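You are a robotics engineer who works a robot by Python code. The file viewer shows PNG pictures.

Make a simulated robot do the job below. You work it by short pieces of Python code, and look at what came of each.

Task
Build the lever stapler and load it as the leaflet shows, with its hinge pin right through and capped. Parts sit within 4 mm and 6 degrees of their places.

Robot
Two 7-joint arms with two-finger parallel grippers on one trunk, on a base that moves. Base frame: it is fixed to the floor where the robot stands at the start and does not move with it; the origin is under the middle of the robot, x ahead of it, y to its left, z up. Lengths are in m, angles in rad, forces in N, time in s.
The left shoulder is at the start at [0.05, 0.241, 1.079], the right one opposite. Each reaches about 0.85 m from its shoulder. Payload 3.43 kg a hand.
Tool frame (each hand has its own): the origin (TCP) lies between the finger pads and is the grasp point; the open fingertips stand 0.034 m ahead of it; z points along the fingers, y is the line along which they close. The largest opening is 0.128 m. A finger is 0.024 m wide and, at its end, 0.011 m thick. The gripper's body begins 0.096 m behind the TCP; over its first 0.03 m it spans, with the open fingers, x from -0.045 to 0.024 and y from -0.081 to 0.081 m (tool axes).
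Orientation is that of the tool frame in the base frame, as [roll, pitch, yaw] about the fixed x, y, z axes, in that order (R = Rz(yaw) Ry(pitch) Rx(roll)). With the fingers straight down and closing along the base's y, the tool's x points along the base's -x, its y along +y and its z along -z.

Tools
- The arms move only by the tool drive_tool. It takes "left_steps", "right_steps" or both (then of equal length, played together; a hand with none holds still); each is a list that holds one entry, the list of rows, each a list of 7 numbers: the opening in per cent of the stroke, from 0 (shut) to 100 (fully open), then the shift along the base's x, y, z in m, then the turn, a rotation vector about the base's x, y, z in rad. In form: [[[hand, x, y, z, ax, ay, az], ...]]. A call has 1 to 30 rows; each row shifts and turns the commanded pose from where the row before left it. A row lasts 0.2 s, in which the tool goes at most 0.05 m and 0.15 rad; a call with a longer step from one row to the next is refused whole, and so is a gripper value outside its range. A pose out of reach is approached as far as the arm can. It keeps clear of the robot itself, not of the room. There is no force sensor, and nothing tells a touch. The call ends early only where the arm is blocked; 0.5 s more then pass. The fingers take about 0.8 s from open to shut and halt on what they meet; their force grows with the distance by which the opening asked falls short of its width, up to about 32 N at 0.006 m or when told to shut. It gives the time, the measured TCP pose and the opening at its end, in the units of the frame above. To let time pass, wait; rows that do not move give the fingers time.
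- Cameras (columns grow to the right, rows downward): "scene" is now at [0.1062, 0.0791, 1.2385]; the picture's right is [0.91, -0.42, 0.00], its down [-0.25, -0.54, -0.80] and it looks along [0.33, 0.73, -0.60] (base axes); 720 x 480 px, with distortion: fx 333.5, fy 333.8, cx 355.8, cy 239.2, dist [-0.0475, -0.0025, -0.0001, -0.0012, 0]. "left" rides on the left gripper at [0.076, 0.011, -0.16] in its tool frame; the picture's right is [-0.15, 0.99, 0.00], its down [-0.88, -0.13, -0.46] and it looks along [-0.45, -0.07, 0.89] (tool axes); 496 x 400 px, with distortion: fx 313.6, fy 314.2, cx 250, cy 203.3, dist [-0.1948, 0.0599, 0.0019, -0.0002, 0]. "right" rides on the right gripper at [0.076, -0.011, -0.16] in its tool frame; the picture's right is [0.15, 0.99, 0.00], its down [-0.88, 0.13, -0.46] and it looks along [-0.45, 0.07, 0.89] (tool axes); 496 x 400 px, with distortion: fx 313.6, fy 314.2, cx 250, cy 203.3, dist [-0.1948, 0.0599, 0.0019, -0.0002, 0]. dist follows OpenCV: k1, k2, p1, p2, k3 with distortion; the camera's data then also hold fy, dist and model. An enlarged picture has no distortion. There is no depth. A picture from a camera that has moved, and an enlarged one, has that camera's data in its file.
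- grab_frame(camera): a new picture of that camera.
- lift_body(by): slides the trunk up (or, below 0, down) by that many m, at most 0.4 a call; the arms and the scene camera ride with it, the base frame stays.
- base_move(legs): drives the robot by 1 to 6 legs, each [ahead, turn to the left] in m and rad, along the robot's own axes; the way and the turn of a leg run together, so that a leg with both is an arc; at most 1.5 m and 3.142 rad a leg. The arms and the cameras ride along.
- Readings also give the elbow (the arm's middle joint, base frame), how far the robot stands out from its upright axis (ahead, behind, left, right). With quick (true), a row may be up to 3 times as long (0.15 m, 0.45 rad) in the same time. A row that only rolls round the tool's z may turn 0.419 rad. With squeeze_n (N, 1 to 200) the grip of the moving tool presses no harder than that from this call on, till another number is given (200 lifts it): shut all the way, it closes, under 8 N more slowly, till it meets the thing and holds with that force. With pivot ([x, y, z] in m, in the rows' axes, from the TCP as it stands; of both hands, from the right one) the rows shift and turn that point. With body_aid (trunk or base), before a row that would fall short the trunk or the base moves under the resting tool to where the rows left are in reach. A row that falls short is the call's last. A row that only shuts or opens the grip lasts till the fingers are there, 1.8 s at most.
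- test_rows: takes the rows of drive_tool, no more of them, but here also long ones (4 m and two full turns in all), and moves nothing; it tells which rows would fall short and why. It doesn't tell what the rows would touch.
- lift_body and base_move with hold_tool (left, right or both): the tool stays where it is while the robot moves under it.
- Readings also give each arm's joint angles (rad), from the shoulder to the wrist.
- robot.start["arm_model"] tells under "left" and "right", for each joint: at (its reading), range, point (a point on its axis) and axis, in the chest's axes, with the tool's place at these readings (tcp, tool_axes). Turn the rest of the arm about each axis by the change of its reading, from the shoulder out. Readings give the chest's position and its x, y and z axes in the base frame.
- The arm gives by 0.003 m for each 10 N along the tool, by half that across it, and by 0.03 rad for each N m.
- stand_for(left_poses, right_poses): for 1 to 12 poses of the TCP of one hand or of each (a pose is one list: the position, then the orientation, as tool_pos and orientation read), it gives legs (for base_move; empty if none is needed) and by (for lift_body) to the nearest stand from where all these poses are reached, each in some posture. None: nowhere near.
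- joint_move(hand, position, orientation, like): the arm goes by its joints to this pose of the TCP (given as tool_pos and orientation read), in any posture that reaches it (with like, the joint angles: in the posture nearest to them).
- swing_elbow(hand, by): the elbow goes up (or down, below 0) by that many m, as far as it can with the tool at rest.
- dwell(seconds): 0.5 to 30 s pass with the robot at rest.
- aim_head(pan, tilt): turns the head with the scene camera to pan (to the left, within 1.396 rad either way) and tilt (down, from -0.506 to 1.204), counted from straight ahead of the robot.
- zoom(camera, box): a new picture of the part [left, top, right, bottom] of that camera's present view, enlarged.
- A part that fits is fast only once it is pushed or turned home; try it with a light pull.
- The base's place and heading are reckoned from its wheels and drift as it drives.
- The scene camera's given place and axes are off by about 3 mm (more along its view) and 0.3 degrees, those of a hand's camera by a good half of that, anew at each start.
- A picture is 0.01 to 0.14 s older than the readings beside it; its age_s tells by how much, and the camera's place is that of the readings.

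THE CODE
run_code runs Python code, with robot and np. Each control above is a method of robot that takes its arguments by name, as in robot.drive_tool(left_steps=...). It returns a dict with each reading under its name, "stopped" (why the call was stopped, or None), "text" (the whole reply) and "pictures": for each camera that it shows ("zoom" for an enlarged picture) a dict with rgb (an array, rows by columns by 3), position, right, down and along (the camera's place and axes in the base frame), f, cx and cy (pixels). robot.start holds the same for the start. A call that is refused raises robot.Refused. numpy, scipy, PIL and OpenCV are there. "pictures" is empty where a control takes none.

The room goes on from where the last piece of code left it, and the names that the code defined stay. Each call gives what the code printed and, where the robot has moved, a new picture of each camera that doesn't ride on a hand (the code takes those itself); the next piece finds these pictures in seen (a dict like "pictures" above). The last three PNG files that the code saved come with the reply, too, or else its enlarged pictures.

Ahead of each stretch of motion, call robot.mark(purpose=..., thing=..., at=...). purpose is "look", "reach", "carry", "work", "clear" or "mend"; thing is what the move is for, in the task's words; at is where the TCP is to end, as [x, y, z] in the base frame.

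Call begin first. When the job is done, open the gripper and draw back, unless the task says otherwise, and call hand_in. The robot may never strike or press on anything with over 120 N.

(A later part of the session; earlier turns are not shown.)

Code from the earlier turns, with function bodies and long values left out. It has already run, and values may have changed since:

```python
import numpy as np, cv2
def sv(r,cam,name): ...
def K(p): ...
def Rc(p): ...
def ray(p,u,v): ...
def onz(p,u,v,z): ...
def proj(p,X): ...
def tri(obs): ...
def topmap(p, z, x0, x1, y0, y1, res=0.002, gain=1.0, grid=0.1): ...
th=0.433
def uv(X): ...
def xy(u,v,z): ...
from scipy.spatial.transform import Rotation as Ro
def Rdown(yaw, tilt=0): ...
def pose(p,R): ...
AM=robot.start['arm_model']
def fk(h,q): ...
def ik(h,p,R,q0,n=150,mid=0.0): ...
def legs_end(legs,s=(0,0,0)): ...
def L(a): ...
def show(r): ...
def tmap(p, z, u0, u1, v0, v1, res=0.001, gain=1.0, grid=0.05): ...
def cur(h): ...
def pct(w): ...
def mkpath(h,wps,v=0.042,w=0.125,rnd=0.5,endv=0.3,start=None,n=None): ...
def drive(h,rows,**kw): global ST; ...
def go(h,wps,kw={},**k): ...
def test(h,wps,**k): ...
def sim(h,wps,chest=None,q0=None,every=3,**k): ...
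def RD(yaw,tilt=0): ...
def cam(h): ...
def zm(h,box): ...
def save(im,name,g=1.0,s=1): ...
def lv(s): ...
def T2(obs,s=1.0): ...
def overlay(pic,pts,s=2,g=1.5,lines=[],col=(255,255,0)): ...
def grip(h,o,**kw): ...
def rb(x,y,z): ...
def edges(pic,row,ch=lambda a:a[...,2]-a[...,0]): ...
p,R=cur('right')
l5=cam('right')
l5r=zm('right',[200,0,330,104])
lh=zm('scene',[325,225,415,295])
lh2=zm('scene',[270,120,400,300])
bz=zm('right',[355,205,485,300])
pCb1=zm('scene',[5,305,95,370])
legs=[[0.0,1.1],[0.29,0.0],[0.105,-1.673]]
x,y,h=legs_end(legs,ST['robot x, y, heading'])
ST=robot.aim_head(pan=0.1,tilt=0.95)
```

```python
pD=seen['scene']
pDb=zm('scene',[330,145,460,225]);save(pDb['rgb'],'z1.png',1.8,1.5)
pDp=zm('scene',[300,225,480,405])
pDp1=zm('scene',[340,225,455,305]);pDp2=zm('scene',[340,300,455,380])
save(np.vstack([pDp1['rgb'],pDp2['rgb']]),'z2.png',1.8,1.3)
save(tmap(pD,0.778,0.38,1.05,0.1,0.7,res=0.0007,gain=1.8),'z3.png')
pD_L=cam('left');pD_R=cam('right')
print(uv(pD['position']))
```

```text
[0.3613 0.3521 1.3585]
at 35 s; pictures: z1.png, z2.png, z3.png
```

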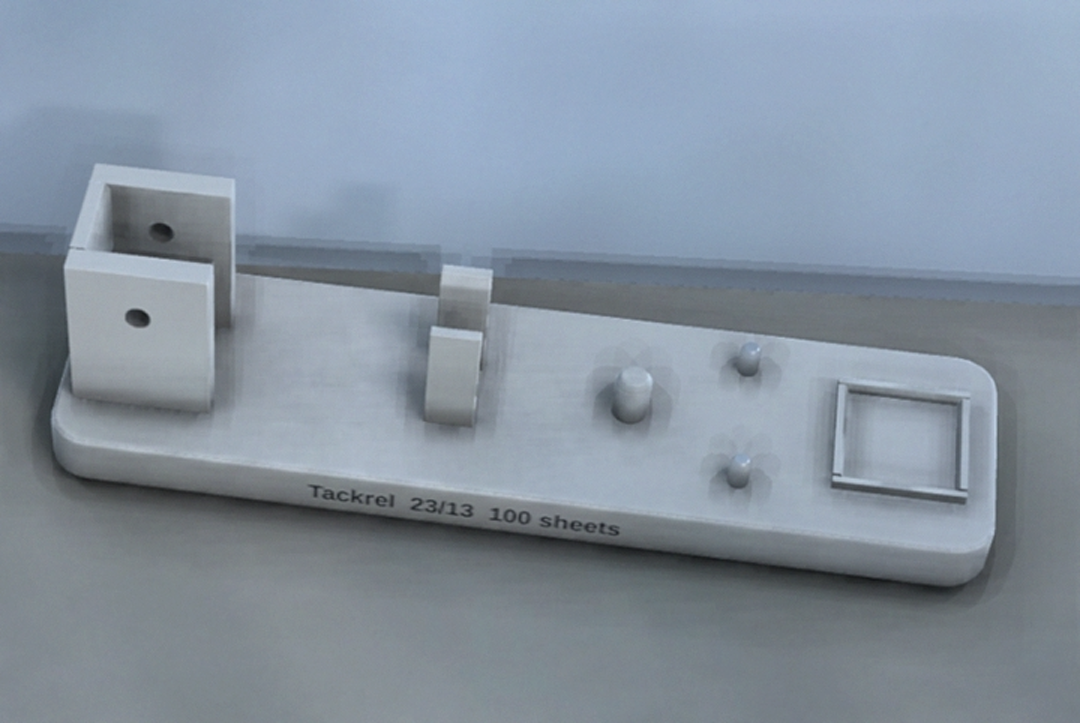

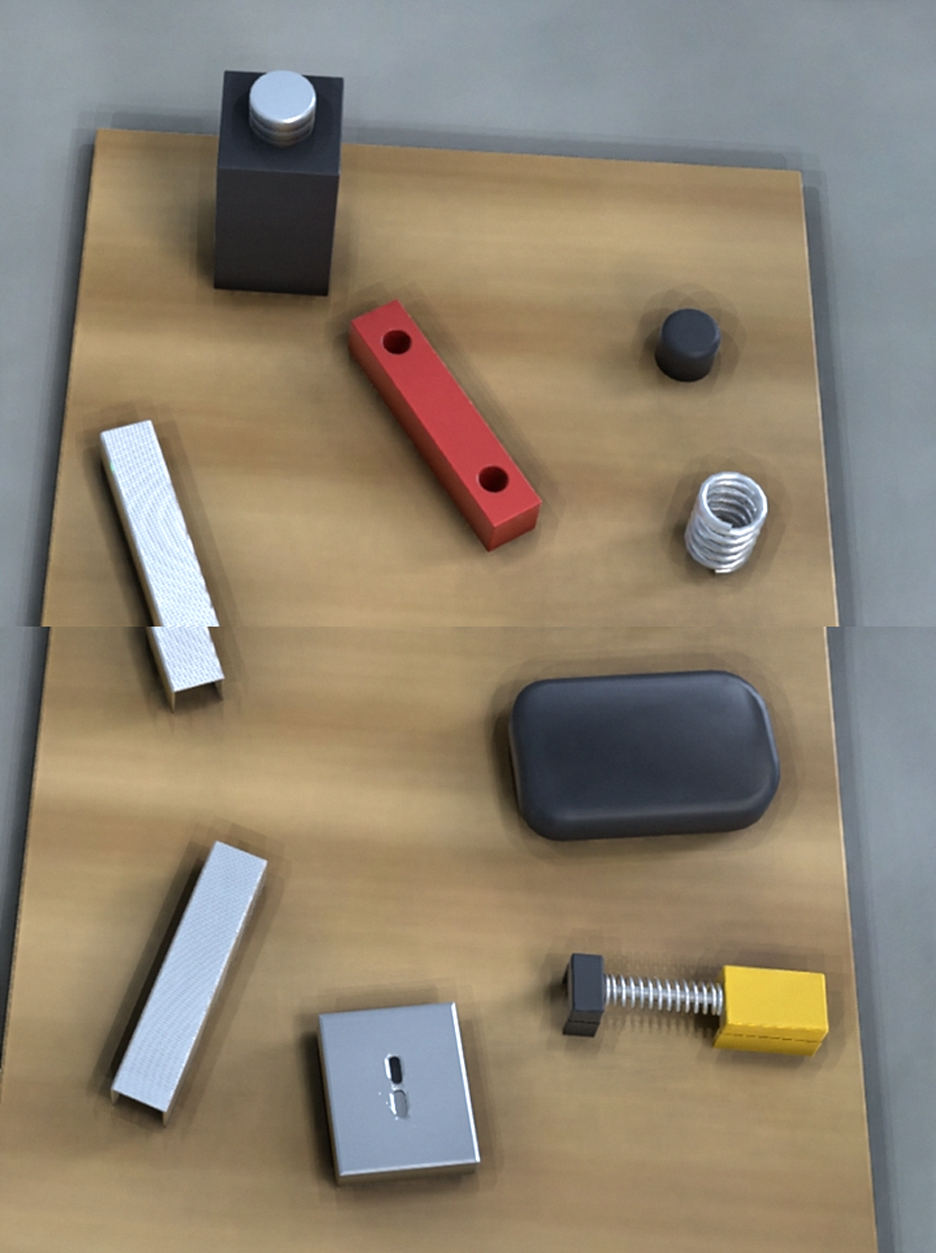

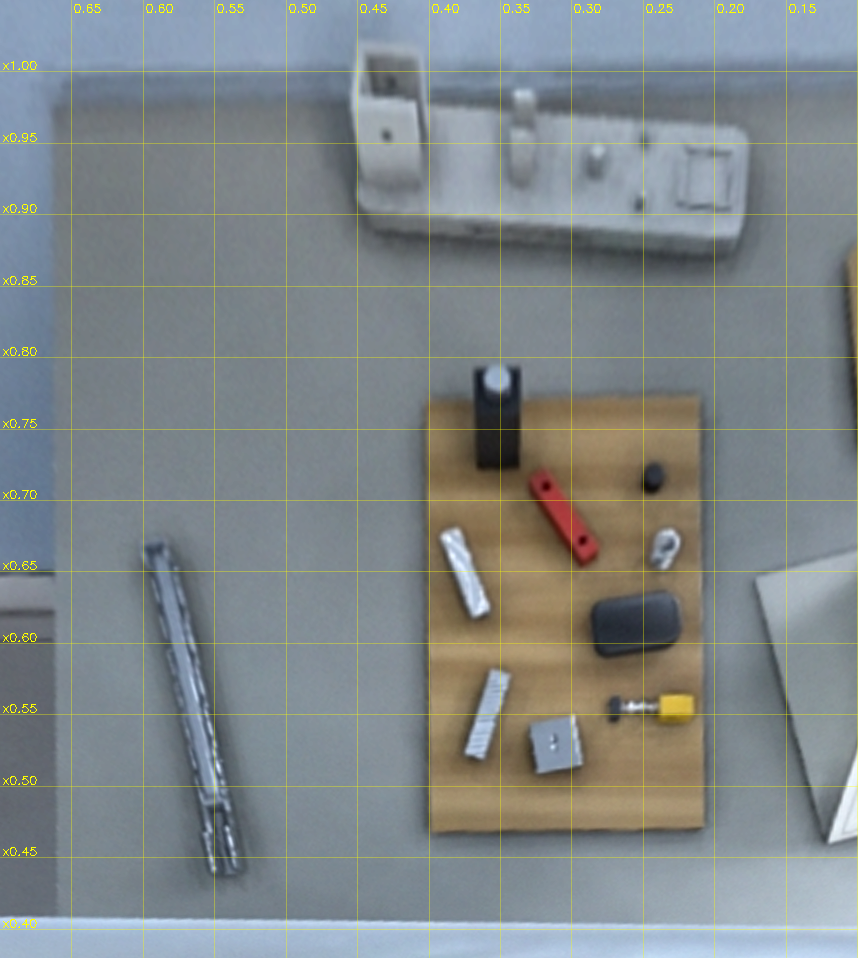

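```python
for n,(a,b) in dict(g0=(426,421),g1=(474,426),blk0=(72,399),blk1=(211,412),rec0=(832,487),rec1=(967,502)).items(): print(n,uv(onz(pDb,a/1.5,b/1.5,0.796)))
tb=0.61;Rg=RD(-0.06,tb);G=xy(0.931,0.337,0.796+0.022)-Rg[:,2]*0.021
wps=[(xy(0.72,0.5,1.08),RD(-0.05,0.35),50),(G-Rg[:,2]*0.13,Rg,30)]
q=sim('left',wps);test('left',wps+[(G,Rg)])
Rp=RD(np.pi/2-0.06+0.06,tb);Pp=xy(0.62,0.47,0.796+0.022)-Rp[:,2]*0.021
wps2=[(G+xy(-0.02,0,0.06),Rg),(xy(0.8,0.42,0.93),RD(0.7,tb)),(Pp+[0,0,0.05],Rp),(Pp,Rp)]
q=sim('left',[(G,Rg)],every=100);q=sim('left',wps2,q0=q,start=(G,Rg))
```

```text
g0 [0.9023 0.3414 0.796 ]
g1 [0.9016 0.328  0.796 ]
blk0 [0.9018 0.4413 0.796 ]
blk1 [0.9003 0.4018 0.796 ]
rec0 [0.8875 0.229  0.796 ]
rec1 [0.8853 0.1924 0.796 ]
3 tcp [0.63 0.66 1.16] elb [0.34 0.82 1.42] wr [0.6  0.66 1.39] [-0.26  2.28  0.46  1.93  2.18 -1.33  0.57] e0.000
6 tcp [0.68 0.57 1.11] elb [0.41 0.75 1.44] wr [0.62 0.57 1.34] [-0.5   2.54  0.59  1.96  2.1  -0.98  0.83] e0.000
9 tcp [0.74 0.47 1.06] elb [0.51 0.75 1.33] wr [0.65 0.48 1.27] [-1.12  2.54  1.18  1.87  1.51 -1.19  1.22] e0.005
10 tcp [0.76 0.45 1.03] elb [0.51 0.75 1.33] wr [0.65 0.49 1.25] [-1.12  2.54  1.11  1.89  1.43 -1.06  1.27] e0.032
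11 tcp [0.78 0.42 1.01] elb [0.51 0.75 1.33] wr [0.65 0.5  1.23] [-1.12  2.54  1.05  1.9   1.34 -0.94  1.32] e0.062
12 tcp [0.8  0.39 0.99] elb [0.51 0.75 1.33] wr [0.65 0.5  1.21] [-1.12  2.54  0.99  1.91  1.26 -0.83  1.38] e0.093
13 tcp [0.82 0.37 0.96] elb [0.51 0.75 1.33] wr [0.65 0.51 1.2 ] [-1.12  2.54  0.94  1.92  1.17 -0.74  1.43] e0.126
14 tcp [0.84 0.35 0.95] elb [0.51 0.75 1.33] wr [0.65 0.51 1.19] [-1.12  2.54  0.91  1.92  1.11 -0.69  1.47] e0.149
15 tcp [0.84 0.34 0.94] elb [0.51 0.75 1.33] wr [0.65 0.52 1.19] [-1.12  2.54  0.9   1.92  1.08 -0.67  1.49] e0.160
18 left hand would fall short: row 10, 11, 12, 13, 14, 15, 16, 17, 18 (row 10: joint 1, 2 at its end (1 is at the shoulder); short by 0.037 m and 0.035 rad; another posture of the arm reaches the last pose; with body_aid the robot looks for a place from which the rows are in reach)
9 tcp [0.77 0.52 1.  ] elb [0.51 0.75 1.33] wr [0.69 0.53 1.22] [-1.12  2.54  0.96  1.75  1.58 -1.    1.08] e0.002
10 tcp [0.79 0.5  0.97] elb [0.51 0.75 1.33] wr [0.68 0.53 1.2 ] [-1.12  2.54  0.9   1.78  1.5  -0.87  1.14] e0.033
11 tcp [0.81 0.47 0.95] elb [0.51 0.75 1.33] wr [0.68 0.54 1.19] [-1.12  2.54  0.85  1.8   1.41 -0.77  1.21] e0.065
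12 tcp [0.83 0.44 0.93] elb [0.51 0.75 1.33] wr [0.67 0.54 1.18] [-1.12  2.54  0.81  1.81  1.33 -0.68  1.27] e0.099
13 tcp [0.85 0.42 0.9 ] elb [0.51 0.75 1.32] wr [0.67 0.55 1.17] [-1.12  2.54  0.78  1.82  1.25 -0.6   1.34] e0.135
14 tcp [0.88 0.39 0.88] elb [0.51 0.75 1.32] wr [0.67 0.55 1.16] [-1.12  2.54  0.76  1.83  1.16 -0.54  1.4 ] e0.171
15 tcp [0.9  0.36 0.86] elb [0.51 0.75 1.32] wr [0.68 0.56 1.16] [-1.12  2.54  0.75  1.79  1.23 -0.47  1.31] e0.210
16 tcp [0.91 0.35 0.84] elb [0.51 0.75 1.32] wr [0.68 0.56 1.16] [-1.12  2.54  0.74  1.79  1.15 -0.43  1.38] e0.236
17 tcp [0.92 0.34 0.84] elb [0.51 0.75 1.32] wr [0.68 0.56 1.16] [-1.12  2.54  0.74  1.79  1.14 -0.42  1.38] e0.248
1 tcp [0.91 0.34 0.86] elb [0.51 0.75 1.32] wr [0.68 0.55 1.16] [-1.12  2.54  0.76  1.79  1.15 -0.44  1.38] e0.233
2 tcp [0.9  0.34 0.89] elb [0.51 0.75 1.33] wr [0.68 0.54 1.18] [-1.12  2.54  0.81  1.8   1.18 -0.5   1.35] e0.210
3 tcp [0.88 0.35 0.9 ] elb [0.51 0.75 1.33] wr [0.67 0.54 1.18] [-1.12  2.54  0.84  1.82  1.2  -0.59  1.44] e0.198
4 tcp [0.87 0.36 0.91] elb [0.51 0.75 1.33] wr [0.67 0.53 1.19] [-1.12  2.54  0.86  1.83  1.2  -0.67  1.55] e0.189
5 tcp [0.85 0.38 0.91] elb [0.51 0.75 1.33] wr [0.65 0.52 1.18] [-1.12  2.54  0.85  1.91  1.07 -0.78  1.79] e0.180
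6 tcp [0.84 0.39 0.92] elb [0.51 0.75 1.33] wr [0.64 0.52 1.18] [-1.12  2.54  0.87  1.93  1.09 -0.86  1.89] e0.173
7 tcp [0.82 0.4  0.92] elb [0.51 0.75 1.33] wr [0.64 0.51 1.19] [-1.12  2.54  0.89  1.95  1.12 -0.94  1.98] e0.167
8 tcp [0.81 0.41 0.93] elb [0.51 0.75 1.33] wr [0.63 0.51 1.19] [-1.12  2.54  0.91  1.97  1.16 -1.02  2.08] e0.162
9 tcp [0.79 0.42 0.93] elb [0.51 0.75 1.33] wr [0.62 0.5  1.19] [-1.12  2.54  0.92  1.99  1.2  -1.09  2.19] e0.160
10 tcp [0.76 0.43 0.92] elb [0.51 0.75 1.33] wr [0.62 0.5  1.19] [-1.12  2.54  0.92  2.03  1.24 -1.15  2.31] e0.161
11 tcp [0.74 0.43 0.91] elb [0.51 0.75 1.33] wr [0.61 0.5  1.19] [-1.12  2.54  0.92  2.06  1.28 -1.2   2.43] e0.162
12 tcp [0.71 0.44 0.91] elb [0.51 0.75 1.33] wr [0.6  0.5  1.19] [-1.12  2.54  0.92  2.08  1.34 -1.24  2.55] e0.163
13 tcp [0.69 0.44 0.9 ] elb [0.51 0.75 1.33] wr [0.59 0.5  1.18] [-1.12  2.54  0.92  2.1   1.39 -1.28  2.67] e0.164
14 tcp [0.66 0.45 0.9 ] elb [0.51 0.75 1.33] wr [0.59 0.5  1.18] [-1.12  2.54  0.91  2.13  1.45 -1.3   2.79] e0.164
15 tcp [0.64 0.45 0.89] elb [0.51 0.75 1.33] wr [0.58 0.5  1.18] [-1.12  2.54  0.9   2.14  1.51 -1.31  2.91] e0.163
16 tcp [0.62 0.46 0.87] elb [0.51 0.75 1.33] wr [0.58 0.5  1.17] [-1.12  2.54  0.86  2.14  1.55 -1.28  2.97] e0.167
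17 tcp [0.62 0.46 0.85] elb [0.51 0.75 1.32] wr [0.58 0.51 1.16] [-1.12  2.54  0.8   2.15  1.52 -1.22  2.97] e0.177
18 tcp [0.62 0.46 0.84] elb [0.51 0.75 1.32] wr [0.58 0.51 1.15] [-1.12  2.54  0.78  2.15  1.51 -1.19  2.97] e0.183
at 35 s; pictures: scene
```

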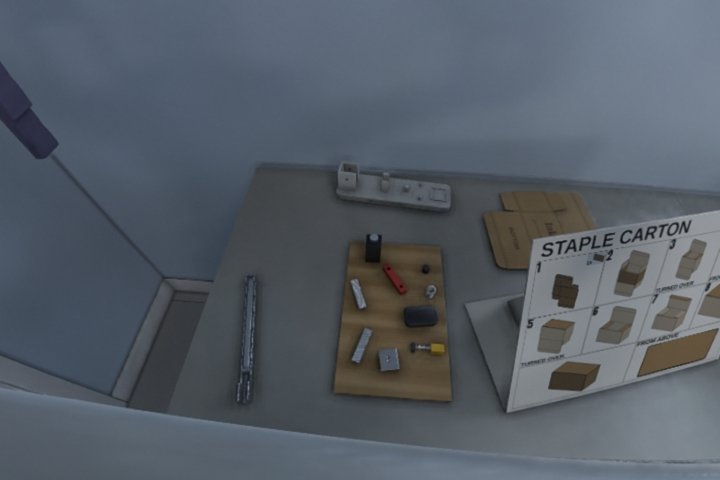

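```python
def chest(): return np.array(ST['chest position']),np.array(ST['chest axes']).T
def ikw(h,p,R,q0,dz=0):
    c,A=chest();c=c+[0,0,dz];q,e=ik(h,A.T@(p-c),A.T@R,q0,n=400);pts=fk(h,q)[2]@A.T+c
    return q,e,pts
qB=[1.3,1.0,-1.7,1.4,1.8,-1.1,0.8]
keys={'mid':(xy(0.66,0.55,1.06),RD(-0.05,0.3)),'pre':(G-Rg[:,2]*0.13,Rg),'G':(G,Rg),'place':(Pp,Rp),
'anvil':(xy(0.53,0.31,0.82),RD(-np.pi/2+0.1)),'spring':(xy(0.655,0.238,0.825),RD(-0.8)),'pusher':(xy(0.55,0.23,0.82),RD(-np.pi/2)),
'far':(xy(0.75,0.47,0.835),RD(0)),'near':(xy(0.58,0.47,0.86),RD(0)),'mag':(xy(0.54,0.57,0.82),RD(0.22)),
'capPick':(xy(0.70,0.26,0.81),RD(-0.6,0.785)),'capIns':(xy(0.53,0.52,0.86),RD(np.pi/2,-0.785))}
for k,(p,R) in keys.items():
    q,e,pts=ikw('left',p,R,qB);print(k,np.round(q,2),'e%.4f'%e,'elb',np.round(uv(pts[3]),2),'wr',np.round(uv(pts[5]),2))
```

```text
mid [ 1.8   0.95 -1.62  2.14  1.49 -1.5   1.16] e0.0000 elb [0.46 0.83 1.27] wr [0.59 0.55 1.29]
pre [ 1.55  0.14 -1.83  1.32  1.   -1.1   1.35] e0.0000 elb [0.58 0.61 1.21] wr [0.71 0.35 1.14]
G [ 1.29 -0.16 -1.85  0.52  1.11 -0.78  0.95] e0.0000 elb [0.56 0.52 1.13] wr [0.78 0.35 1.03]
place [ 1.16  0.14 -1.7   1.47  1.08 -1.96  2.97] e0.0000 elb [0.55 0.61 1.1 ] wr [0.62 0.32 1.03]
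anvil [ 1.35  0.09 -1.91  1.78  1.27 -1.28  0.31] e0.0000 elb [0.57 0.59 1.15] wr [0.53 0.31 1.06]
spring [ 1.34 -0.18 -1.83  1.08  1.47 -1.27  0.51] e0.0000 elb [0.56 0.51 1.15] wr [0.65 0.24 1.06]
pusher [ 1.34 -0.16 -1.89  1.45  1.37 -1.27  0.11] e0.0001 elb [0.56 0.52 1.15] wr [0.55 0.23 1.06]
far [ 1.4   0.38 -1.81  1.26  1.51 -1.24  0.91] e0.0000 elb [0.56 0.68 1.17] wr [0.75 0.47 1.07]
near [ 1.43  0.63 -1.85  2.04  1.3  -1.3   1.46] e0.0000 elb [0.53 0.75 1.18] wr [0.58 0.47 1.1 ]
mag [ 1.33  0.98 -1.93  2.18  1.11 -1.2   1.54] e0.0000 elb [0.45 0.83 1.17] wr [0.54 0.57 1.06]
capPick [ 1.13  0.22 -1.89  1.63  0.26 -0.91  1.41] e0.0000 elb [0.55 0.63 1.09] wr [0.56 0.35 0.98]
capIns [ 1.11  1.32 -1.78  2.09  1.98 -0.6   1.86] e0.0000 elb [0.36 0.88 1.18] wr [0.53 0.69 1.03]
at 35 s; pictures: none, as the robot has not moved
```

```python
FL=np.diag([-1,-1,1.])
def scan(h,p,R,q0,dz=0):
    rg=np.array(AM[h]['range']);out=[]
    for j3 in [-2.4,-2.1,-1.8,-1.5,-1.2]:
        qq=np.array(q0,float);qq[2]=j3
        q,e,pts=ikw(h,p,R,qq,dz)
        print('  ',np.round(q,2),'e%.4f'%e,'marg %.2f'%np.min(np.minimum(q-rg[:,0],rg[:,1]-q)),'elb',np.round(uv(pts[3]),2))
for tb in [0.5,0.61]:
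    Rg=RD(-0.06,tb)@FL;G=xy(0.92,0.337,0.818)-Rg[:,2]*0.021
    Rp=RD(np.pi/2,tb)@FL;Pp=xy(0.63,0.47,0.818)-Rp[:,2]*0.021
    print(tb,'G');scan('left',G,Rg,[1.3,0,-1.7,0.8,1.1,-0.8,-2.1])
    print('place');scan('left',Pp,Rp,[1.3,0.2,-1.7,1.4,1.1,-1.8,-0.2])
```

```text
0.5 G
   [ 1.33 -0.25 -2.04  0.36  1.51 -0.81 -2.39] e0.0000 marg 0.16 elb [0.56 0.49 1.14]
   [ 1.31 -0.24 -1.9   0.37  1.38 -0.83 -2.39] e0.0001 marg 0.17 elb [0.55 0.49 1.14]
   [ 1.28 -0.23 -1.76  0.36  1.24 -0.86 -2.4 ] e0.0000 marg 0.17 elb [0.55 0.5  1.13]
   [ 1.25 -0.23 -1.63  0.36  1.1  -0.88 -2.42] e0.0001 marg 0.18 elb [0.55 0.5  1.13]
   [ 1.23 -0.23 -1.49  0.36  0.97 -0.91 -2.43] e0.0000 marg 0.18 elb [0.55 0.5  1.12]
place
   [ 1.41  0.16 -1.96  1.53  1.35 -1.66 -0.12] e0.0001 marg 0.35 elb [0.57 0.62 1.17]
   [ 1.33  0.18 -1.86  1.53  1.27 -1.73 -0.14] e0.0000 marg 0.27 elb [0.57 0.62 1.15]
   [ 1.26  0.2  -1.76  1.53  1.18 -1.81 -0.17] e0.0000 marg 0.20 elb [0.56 0.63 1.12]
   [ 1.18  0.21 -1.65  1.53  1.09 -1.88 -0.21] e0.0000 marg 0.12 elb [0.55 0.63 1.1 ]
   [ 1.1   0.22 -1.56  1.53  0.99 -1.95 -0.25] e0.0000 marg 0.06 elb [0.54 0.63 1.08]
0.61 G
   [ 1.39 -0.15 -2.14  0.65  1.29 -0.72 -2.03] e0.0000 marg 0.25 elb [0.57 0.52 1.16]
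   [ 1.34 -0.12 -1.99  0.65  1.16 -0.77 -2.06] e0.0000 marg 0.28 elb [0.57 0.53 1.15]
   [ 1.3  -0.11 -1.85  0.65  1.03 -0.81 -2.09] e0.0000 marg 0.30 elb [0.56 0.53 1.14]
   [ 1.25 -0.1  -1.7   0.65  0.91 -0.85 -2.13] e0.0000 marg 0.31 elb [0.56 0.54 1.12]
   [ 1.2  -0.09 -1.55  0.65  0.79 -0.9  -2.18] e0.0000 marg 0.31 elb [0.56 0.54 1.11]
place
   [ 1.39  0.07 -1.98  1.43  1.36 -1.74 -0.12] e0.0001 marg 0.27 elb [0.57 0.59 1.16]
   [ 1.32  0.1  -1.89  1.43  1.27 -1.81 -0.14] e0.0000 marg 0.20 elb [0.57 0.6  1.14]
   [ 1.25  0.11 -1.79  1.43  1.18 -1.88 -0.17] e0.0000 marg 0.13 elb [0.56 0.6  1.12]
   [ 1.18  0.13 -1.7   1.43  1.08 -1.95 -0.2 ] e0.0000 marg 0.06 elb [0.56 0.6  1.1 ]
   [ 1.15  0.13 -1.67  1.43  1.04 -1.97 -0.22] e0.0001 marg 0.04 elb [0.55 0.61 1.09]
at 35 s; pictures: none, as the robot has not moved
```

```python
tb=0.61;Rg=RD(-0.06,tb)@FL;G=xy(0.918,0.336,0.818)-Rg[:,2]*0.021
pm,Rm=xy(0.72,0.46,1.03),RD(-0.06,0.5)@FL
q,e,pts=ikw('left',pm,Rm,[1.6,0.6,-1.9,1.9,1.3,-1.2,-1.9]);print(np.round(q,2),e,uv(pts[3]))
q0=np.array(ST['left_joint angles']);c,A=chest()
for s in np.linspace(0,1,7):
    p,R,pts,_=fk('left',q0+(q-q0)*s);print(np.round(uv(A@p+c),2),np.round(uv(A@R[:,2]),2),np.round(uv(A@pts[3]+c),2))
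robot.mark(purpose='reach',thing='stapler base',at=L(G))
ST=robot.joint_move(hand='left',position=L(pm),orientation=pose(pm,Rm)[3:],like=L(q));show(ST)
b1=cam('left');save(b1['rgb'],'z1.png',1.3,2)
```

```text
[ 1.82  0.63 -1.81  2.02  1.21 -1.3  -1.73] 1.73069605011714e-06 [0.5265 0.7526 1.2834]
[0.58 0.75 1.2 ] [ 0.  0. -1.] [0.3  0.84 1.39]
[0.58 0.8  1.14] [ 0.09 -0.11 -0.99] [0.27 0.88 1.32]
[0.6  0.78 1.07] [ 0.13 -0.22 -0.97] [0.28 0.9  1.24]
[0.64 0.7  1.02] [ 0.15 -0.29 -0.95] [0.34 0.89 1.19]
[0.68 0.6  1.01] [ 0.19 -0.27 -0.94] [0.41 0.86 1.18]
[0.7  0.51 1.01] [ 0.29 -0.18 -0.94] [0.48 0.81 1.21]
[0.72 0.46 1.03] [ 0.48 -0.03 -0.88] [0.53 0.75 1.28]
left uv [0.7193 0.4604 1.0309] rpy [3.141, -0.498, 0.375] open 0.1279 q [1.799, 0.639, -1.773, 2.023, 1.211, -1.323, -1.738] elb [0.5269 0.7557 1.2765]
right uv [0.5475 0.0124 1.1998] rpy [3.142, -0.004, 3.003] open 0.0254 q [2.491, 1.206, -1.885, 1.988, -1.04, 1.939, -1.747] elb [ 0.3491 -0.1769  1.3209]
t 38.8 robot [0.2212 0.3433 0.    ] -0.01 chest [0.0527, 0.407, 1.2215] head [0.098, 0.949] out [0.531, 0.28, 0.473, 0.591] stopped None
at 39 s; pictures: scene, z1.png
```

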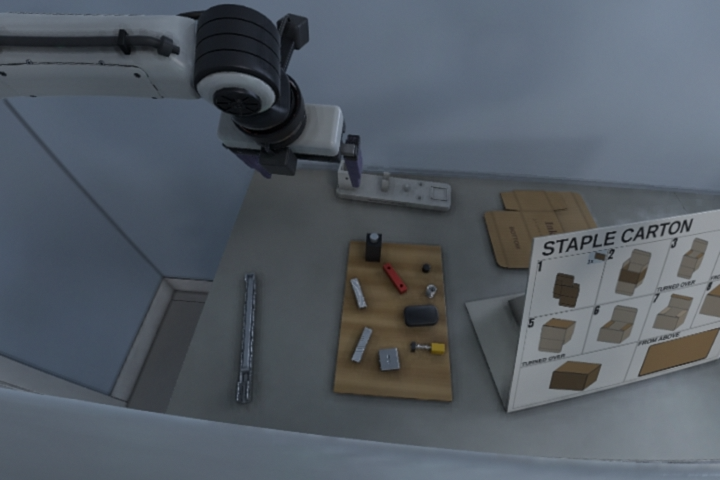

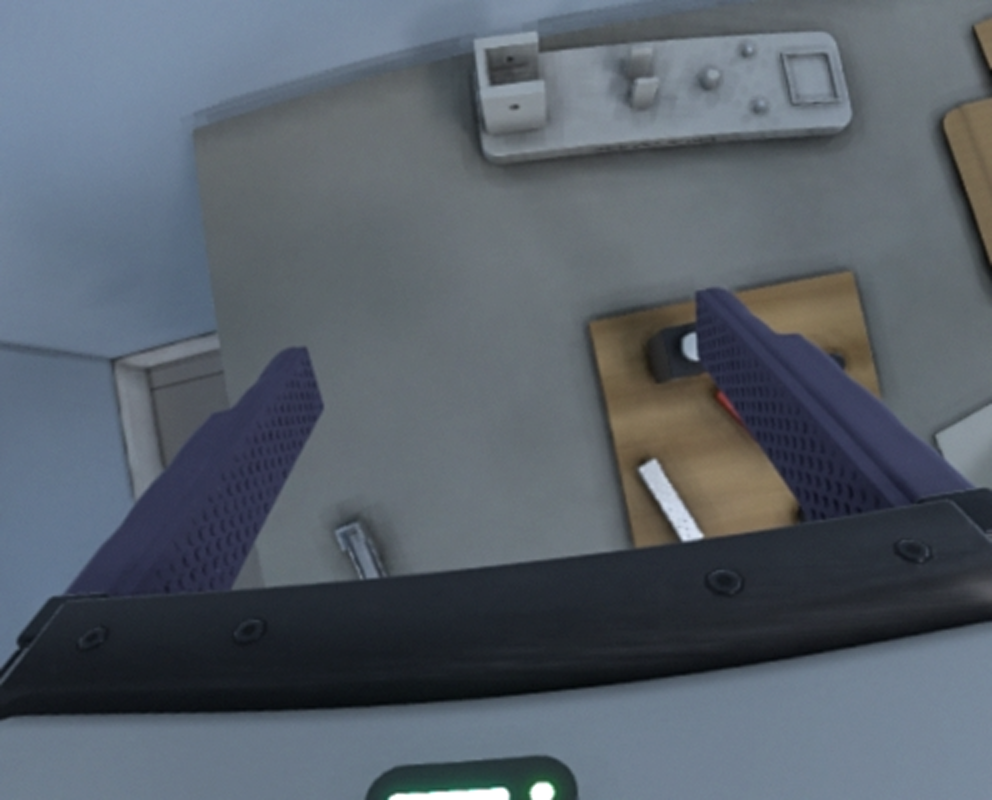

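```python
b1a=zm('left',[228,5,338,93]);b1b=zm('left',[325,0,435,88])
go('left',[(G-Rg[:,2]*0.075,Rg,28)])
b2=cam('left');save(b2['rgb'],'z1.png',1.3,2)
```

```text
left rows 8 err mm [ 2.2 -1.9 -0.6] rot [ 0.002 -0.001 -0.   ] at [0.8654 0.3374 0.8961] open 0.0362 q [1.442, 0.072, -1.855, 1.131, 0.951, -1.002, -1.84] elb [0.5787 0.5882 1.1818]
at 41 s; pictures: scene, z1.png
```

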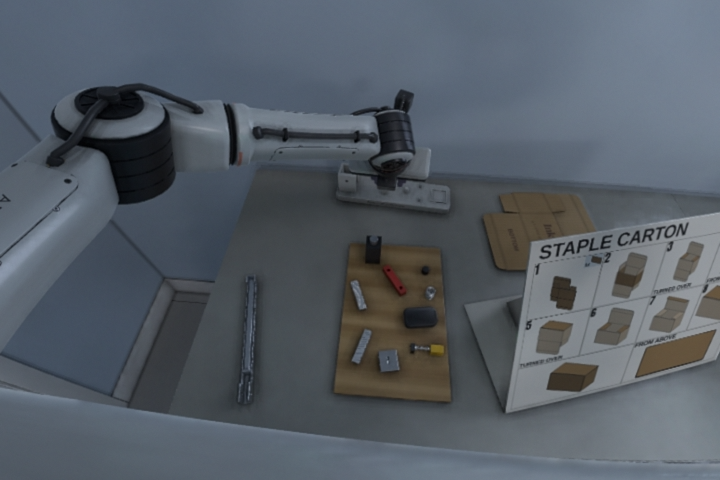

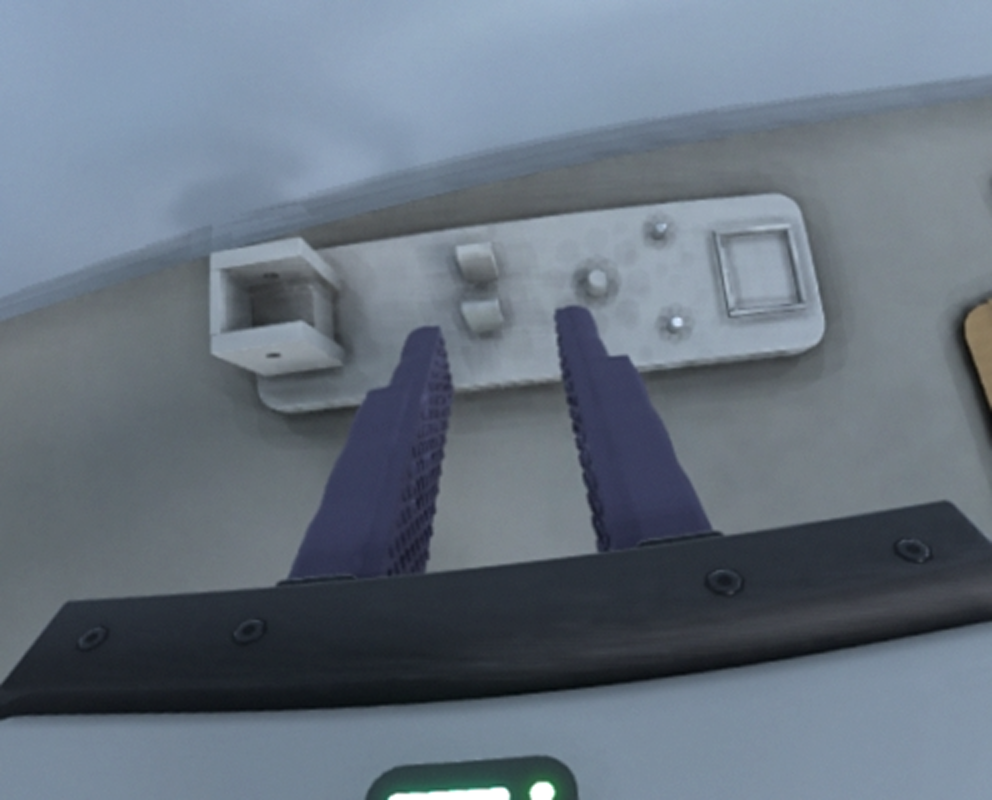

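```python
b2a=zm('left',[95,110,195,190]);b2b=zm('left',[215,105,315,185]);b2c=zm('left',[315,92,415,172])
save(b2a['rgb'],'z1.png',1.5,2);save(b2b['rgb'],'z2.png',1.5,2);save(b2c['rgb'],'z3.png',1.5,2)
```

```text
at 41 s; pictures: z1.png, z2.png, z3.png
```

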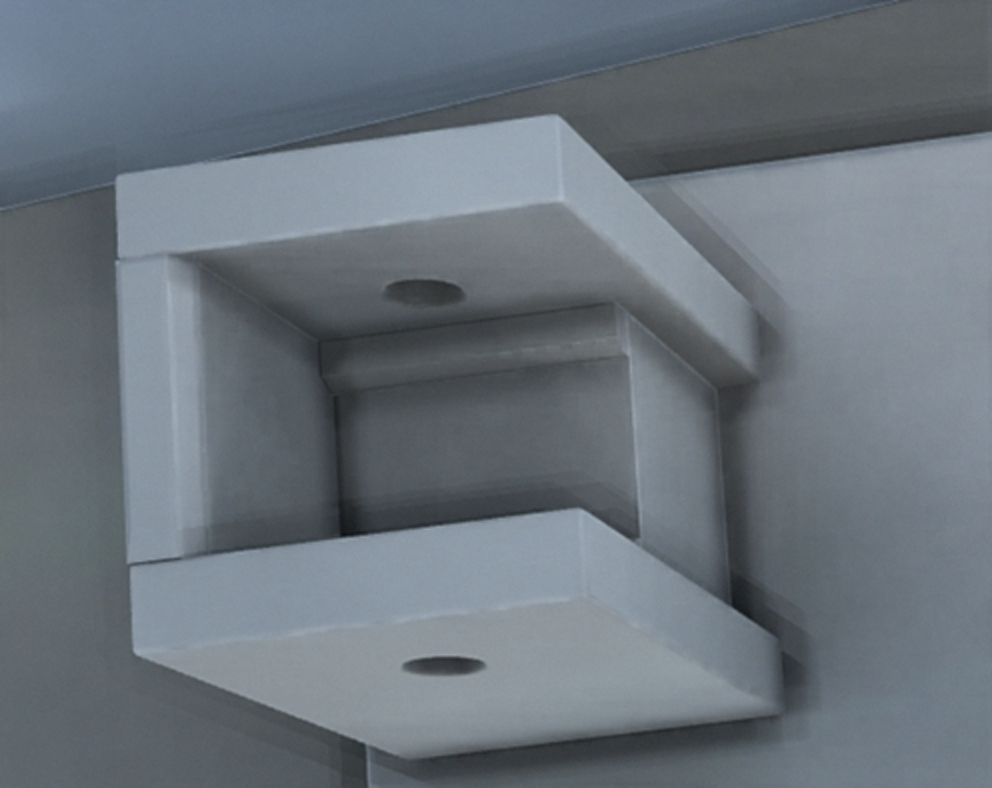

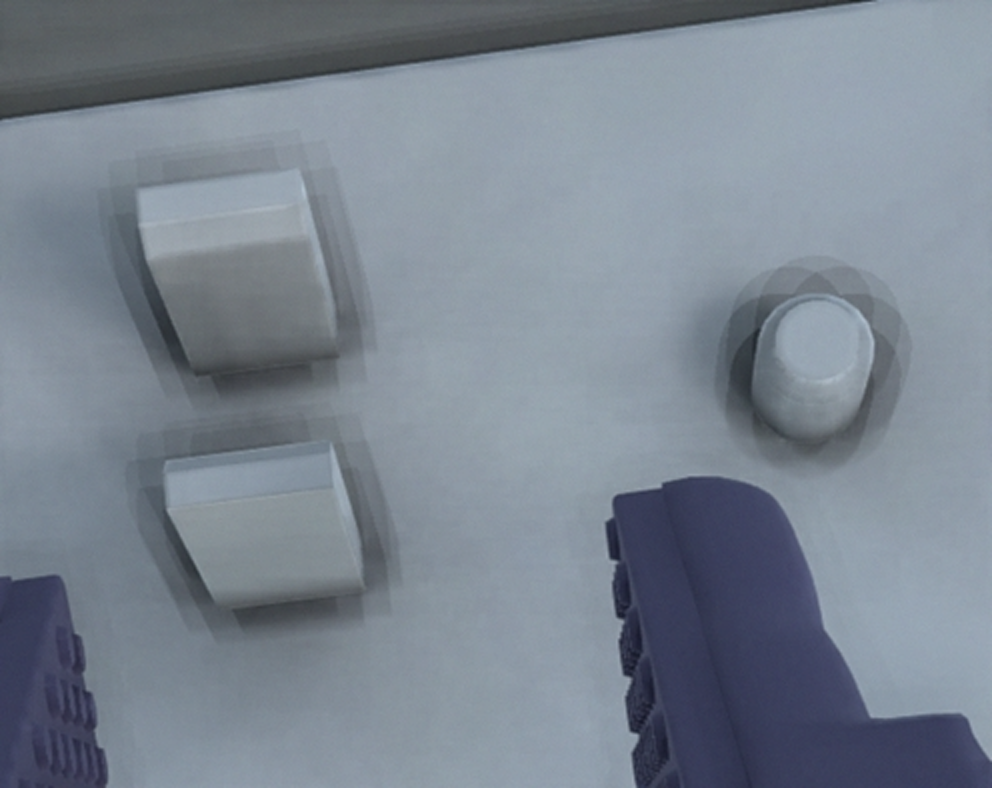

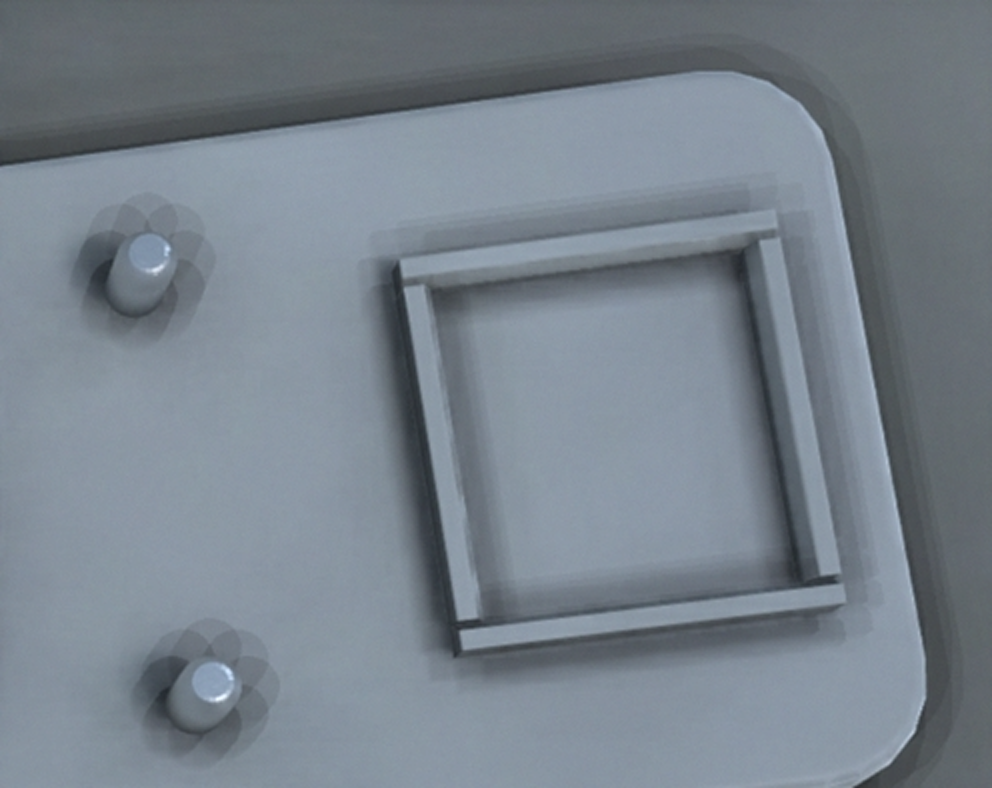

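```python
save(b1a['rgb'],'z1.png',1.5,2);save(b1b['rgb'],'z2.png',1.5,2);save(pCb1['rgb'],'z3.png',2.0,1.5)
```

```text
at 41 s; pictures: z1.png, z2.png, z3.png
```

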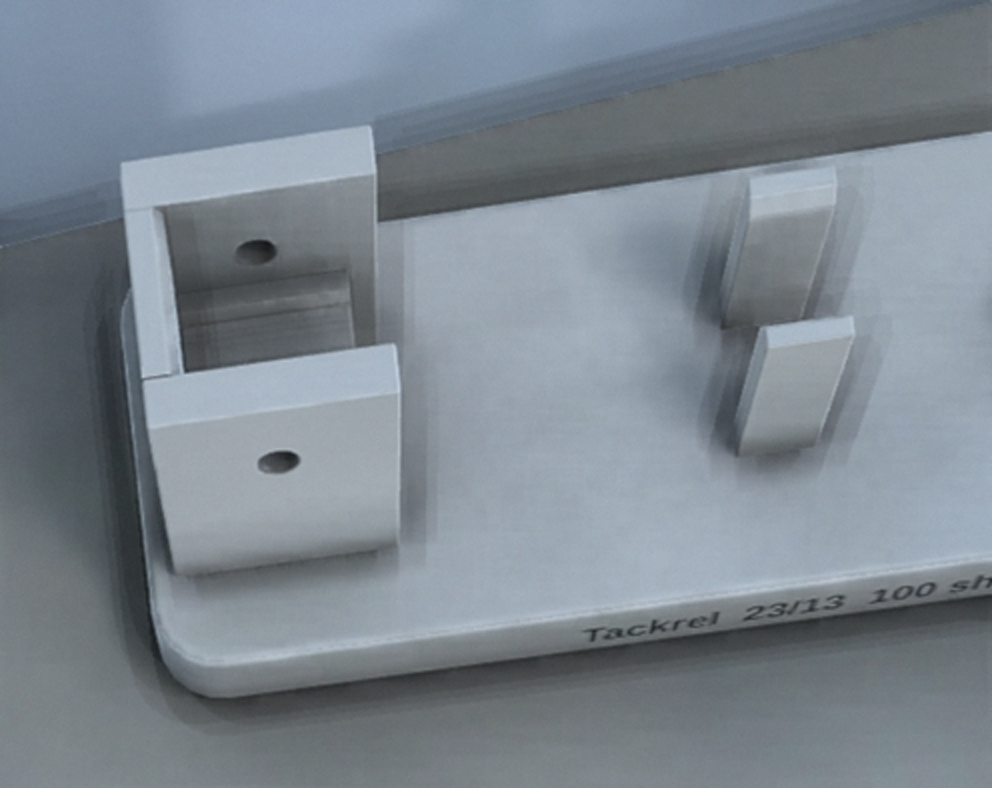

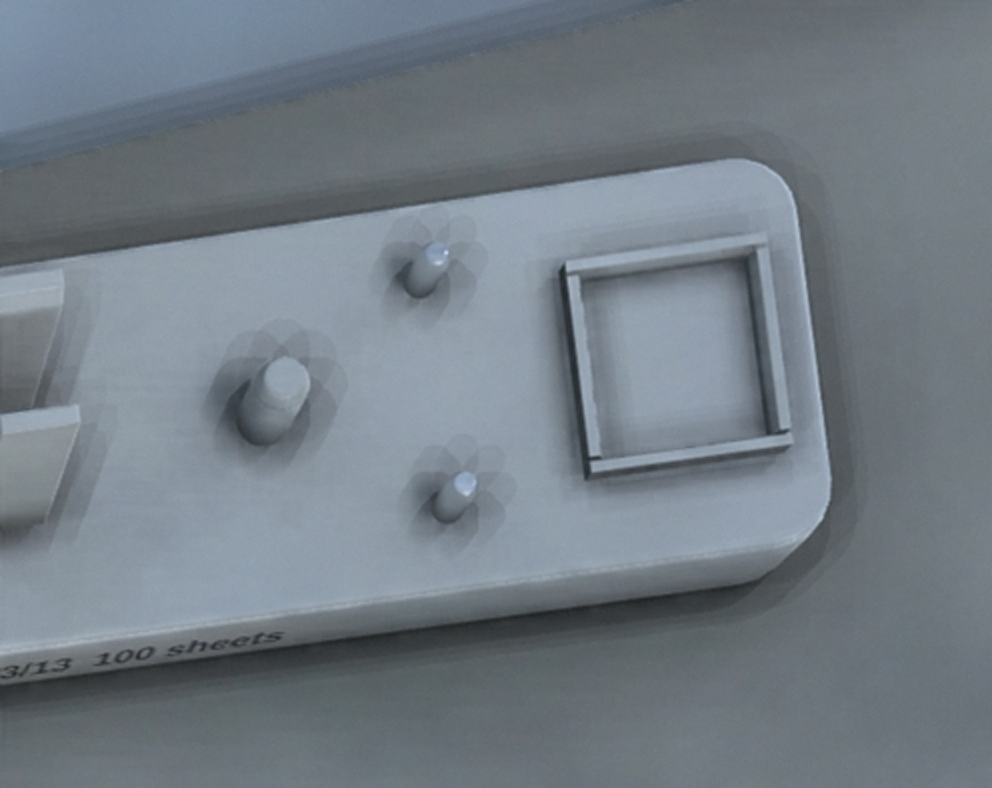

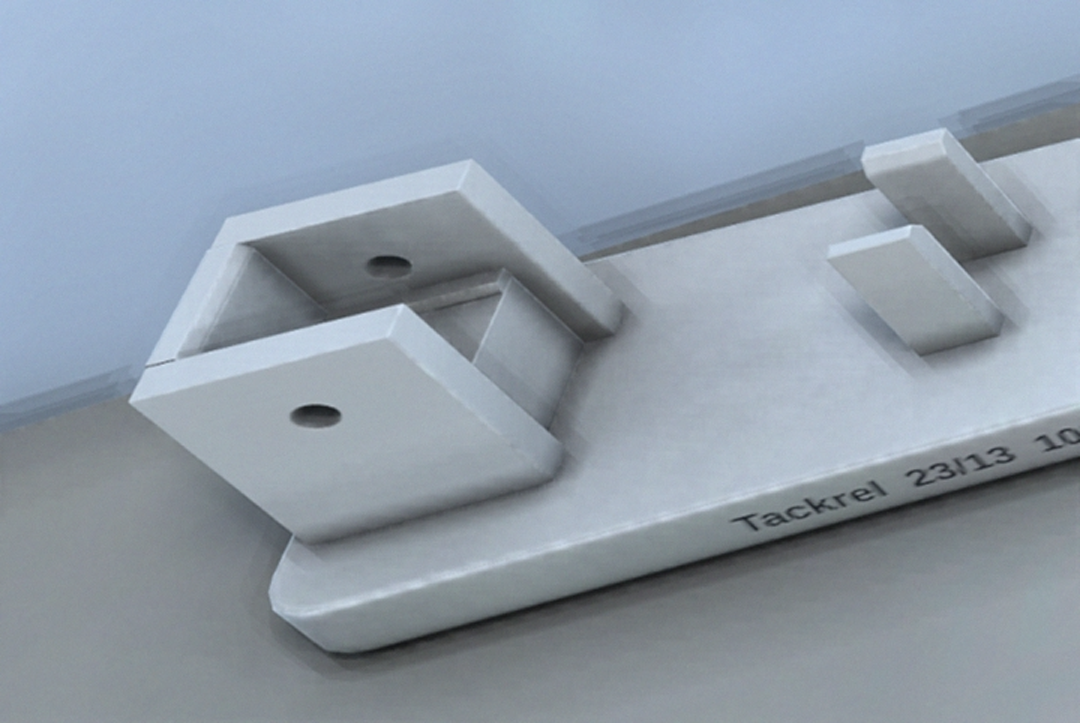

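```python
from scipy.optimize import least_squares
P0=dict(xa=.02,xb=.02,wb=.022,wi=.014,hb=.06,hz=.042,g0=.09,g1=.104,go=.014,gi=.01,hg=.038,xs=.145,hs=.016,xp=.178,yp=.022,hp=.01,r0=.205,r1=.243,rw=.019,hr=.004,lx=.014,lz=.032)
def feats(m):
    g=type('o',(),m)
    return dict(TRL=(-g.xa,g.wb,g.hb),TFL=(g.xb,g.wb,g.hb),TRR=(-g.xa,-g.wb,g.hb),TFR=(g.xb,-g.wb,g.hb),IFL=(g.xb,g.wi,g.hb),IFR=(g.xb,-g.wi,g.hb),
     BFR=(g.xb,-g.wb,0),BRR=(-g.xa,-g.wb,0),BFL=(g.xb,g.wb,0),BRL=(-g.xa,g.wb,0),HRo=(0,-g.wb,g.hz),HLi=(0,g.wi,g.hz),HLo=(0,g.wb,g.hz),HRi=(0,-g.wi,g.hz),
     GL0=(g.g0,g.go,g.hg),GL1=(g.g1,g.go,g.hg),GR0=(g.g0,-g.go,g.hg),GR1=(g.g1,-g.go,g.hg),GRb0=(g.g0,-g.go,0),GRb1=(g.g1,-g.go,0),GLb0=(g.g0,g.gi,0),GLb1=(g.g1,g.gi,0),
     SP=(g.xs,0,g.hs),PL=(g.xp,g.yp,g.hp),PR=(g.xp,-g.yp,g.hp),R0L=(g.r0,g.rw,g.hr),R1L=(g.r1,g.rw,g.hr),R0R=(g.r0,-g.rw,g.hr),R1R=(g.r1,-g.rw,g.hr),LedL=(g.lx,g.wi,g.lz))
OB=[(0,b2a,2,dict(TRL=(117,175),TFL=(558,114),IFL=(562,203),IFR=(582,509),TFR=(587,598),TRR=(134,655),HLi=(425,292),HRo=(444,665),BFR=(782,714),BRR=(410,759),LedL=(614,303))),
(0,b2b,2,dict(GL0=(137,186),GL1=(299,169),GLb0=(194,374),GLb1=(338,355),GR0=(167,507),GR1=(332,487),GRb0=(222,607),GRb1=(364,592),SP=(816,338))),
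(0,b2c,2,dict(PL=(150,252),PR=(214,680),R0L=(400,260),R1L=(776,211),R0R=(461,651),R1R=(846,601))),
(1,b1a,2,dict(TRL=(121,164),TFL=(372,126),IFL=(375,173),IFR=(396,344),TFR=(399,393),TRR=(149,428),HLi=(256,251),HRo=(279,461),BFR=(398,546),BRR=(175,575),GL0=(750,177),GL1=(835,166),GR0=(765,348),GR1=(854,336),GRb0=(738,455),GRb1=(815,446),LedL=(346,269))),
(1,b1b,2,dict(SP=(286,377),PL=(437,253),PR=(465,483),R0L=(566,262),R1L=(767,233),R0R=(591,472),R1R=(793,443))),
(2,pDb,1.5,dict(TRL=(96,164),TFL=(235,179),IFL=(233,196),HLi=(161,232),HRo=(138,318),BRR=(72,399),BFR=(211,412),GL0=(443,265),GL1=(493,269),GRb0=(426,421),GRb1=(474,426),SP=(634,378),PL=(751,349),PR=(740,460),R0L=(838,381),R1L=(969,394),R0R=(832,482),R1R=(967,496))),
(3,pCb1,1.5,dict(TRL=(227,217),TFL=(471,159),IFL=(459,187),IFR=(402,304),TFR=(388,336),TRR=(130,402),HLi=(388,266),HRo=(316,416),BFR=(553,477),BRR=(303,545),GL0=(865,146),GL1=(944,128),GR0=(828,261),GR1=(908,239),GRb0=(923,355),GRb1=(1000,334),LedL=(503,269)))]
def Rz(a): return Ro.from_euler('z',a).as_matrix()
def pproj(p,X):
    c=(np.atleast_2d(X)-p['position'])@Rc(p).T;return c[:,:2]/c[:,2:]*p['f']+[p['cx'],p['cy']]
ks=list(P0)
def res(x,ret=False):
    m=dict(zip(ks,x[:len(ks)]));F=feats(m);y=x[len(ks):];out=[];det=[]
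    for i,p,s,ob in OB:
        t=y[:3];R=Rz(y[3]);d=y[4+6*i:10+6*i]
        for n,a in ob.items():
            X=R@np.array(F[n])+t
            X=Ro.from_rotvec(d[3:]).apply(X-p['position'])+p['position']+d[:3]
            e=(pproj(p,X)[0]+.5)*s-.5-a;out+=list(e/1.5);det.append((i,n,np.round(e,1)))
    for i,sg in enumerate([(0.001,0.003),(0.001,0.003),(0.004,0.006),(0.02,0.03)]):
        d=y[4+6*i:10+6*i];out+=list(d[:3]/sg[0])+list(d[3:]/sg[1])
    return det if ret else np.array(out)
x0=np.r_[list(P0.values()),xy(0.92,0.42,0.796),th-np.pi/2-0.06,np.zeros(24)]
s=least_squares(res,x0,loss='soft_l1',x_scale=0.001);M=dict(zip(ks,s.x[:len(ks)]));y=s.x[len(ks):]
print({k:round(v*1000,2) for k,v in M.items()});print(uv(y[:3]),y[3]-th+np.pi/2)
for i in range(4): print(i,uv(y[4+6*i:7+6*i]),uv(y[7+6*i:10+6*i]))
print([d for d in res(s.x,True) if np.abs(d[2]).max()>2.2], np.std(np.array([d[2] for d in res(s.x,True)])))
```

```text
{'xa': np.float64(19.76), 'xb': np.float64(19.54), 'wb': np.float64(21.24), 'wi': np.float64(13.6), 'hb': np.float64(48.87), 'hz': np.float64(33.49), 'g0': np.float64(79.64), 'g1': np.float64(93.23), 'go': np.float64(13.86), 'gi': np.float64(9.06), 'hg': np.float64(33.37), 'xs': np.float64(136.04), 'hs': np.float64(13.71), 'xp': np.float64(167.93), 'yp': np.float64(21.81), 'hp': np.float64(8.65), 'r0': np.float64(193.39), 'r1': np.float64(229.98), 'rw': np.float64(20.08), 'hr': np.float64(2.63), 'lx': np.float64(14.41), 'lz': np.float64(25.2)}
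[0.9282 0.4277 0.8004] -0.0794806638049268
0 [ 0.0003 -0.0001  0.0003] [-0.0008 -0.0031  0.0022]
1 [-0.0004  0.0003 -0.0001] [ 0.0001 -0.0013 -0.0022]
2 [ 0.0001 -0.0035 -0.003 ] [-0.0032  0.0066 -0.004 ]
3 [ 0.0034  0.0003 -0.0086] [0.0004 0.0001 0.0005]
[(0, 'IFL', array([ 0.8, -3.3])), (0, 'BRR', array([-4.1,  0.2])), (0, 'GL0', array([-0.2,  3. ])), (0, 'GLb0', array([ 2.8, -0.4])), (0, 'R0R', array([ 1. , -2.8])), (1, 'GR0', array([ 3.5, -1.1])), (2, 'IFL', array([-2.4,  1.8])), (2, 'BRR', array([ 0.9, -2.8])), (2, 'R0L', array([ 0.1, -2.4])), (2, 'R1R', array([-0.2,  2.4])), (3, 'BFR', array([-0.9,  2.9])), (3, 'BRR', array([ 4.6, -0.8])), (3, 'GR0', array([-1.1, -2.7]))] 1.230494316515025
at 41 s; pictures: none, as the robot has not moved
```

```python
Bt=y[:3].copy();BR=Rz(y[3]);byaw=y[3]-th+np.pi/2
Rg=RD(byaw,tb)@FL
C=Bt+BR@np.array([0.0864,0,0.021-0.002]);G=C-Rg[:,2]*0.022;print(uv(G))
test('left',[(G,Rg,26)])
go('left',[(G,Rg,26)],v=0.025)
b3=cam('left');save(b3['rgb'],'z1.png',1.3,2)
b3b=zm('left',[195,125,315,221]);save(b3b['rgb'],'z2.png',1.5,2)
```

```text
[0.9088 0.3426 0.8375]
3 every row is in reach
left rows 5 err mm [-1.3  0.3 -1.5] rot [-0.006  0.004  0.003] at [0.9074 0.3429 0.836 ] open 0.033 q [1.304, -0.065, -1.831, 0.709, 1.026, -0.813, -2.1] elb [0.5661 0.5455 1.1359]
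at 42 s; pictures: scene, z1.png, z2.png
```

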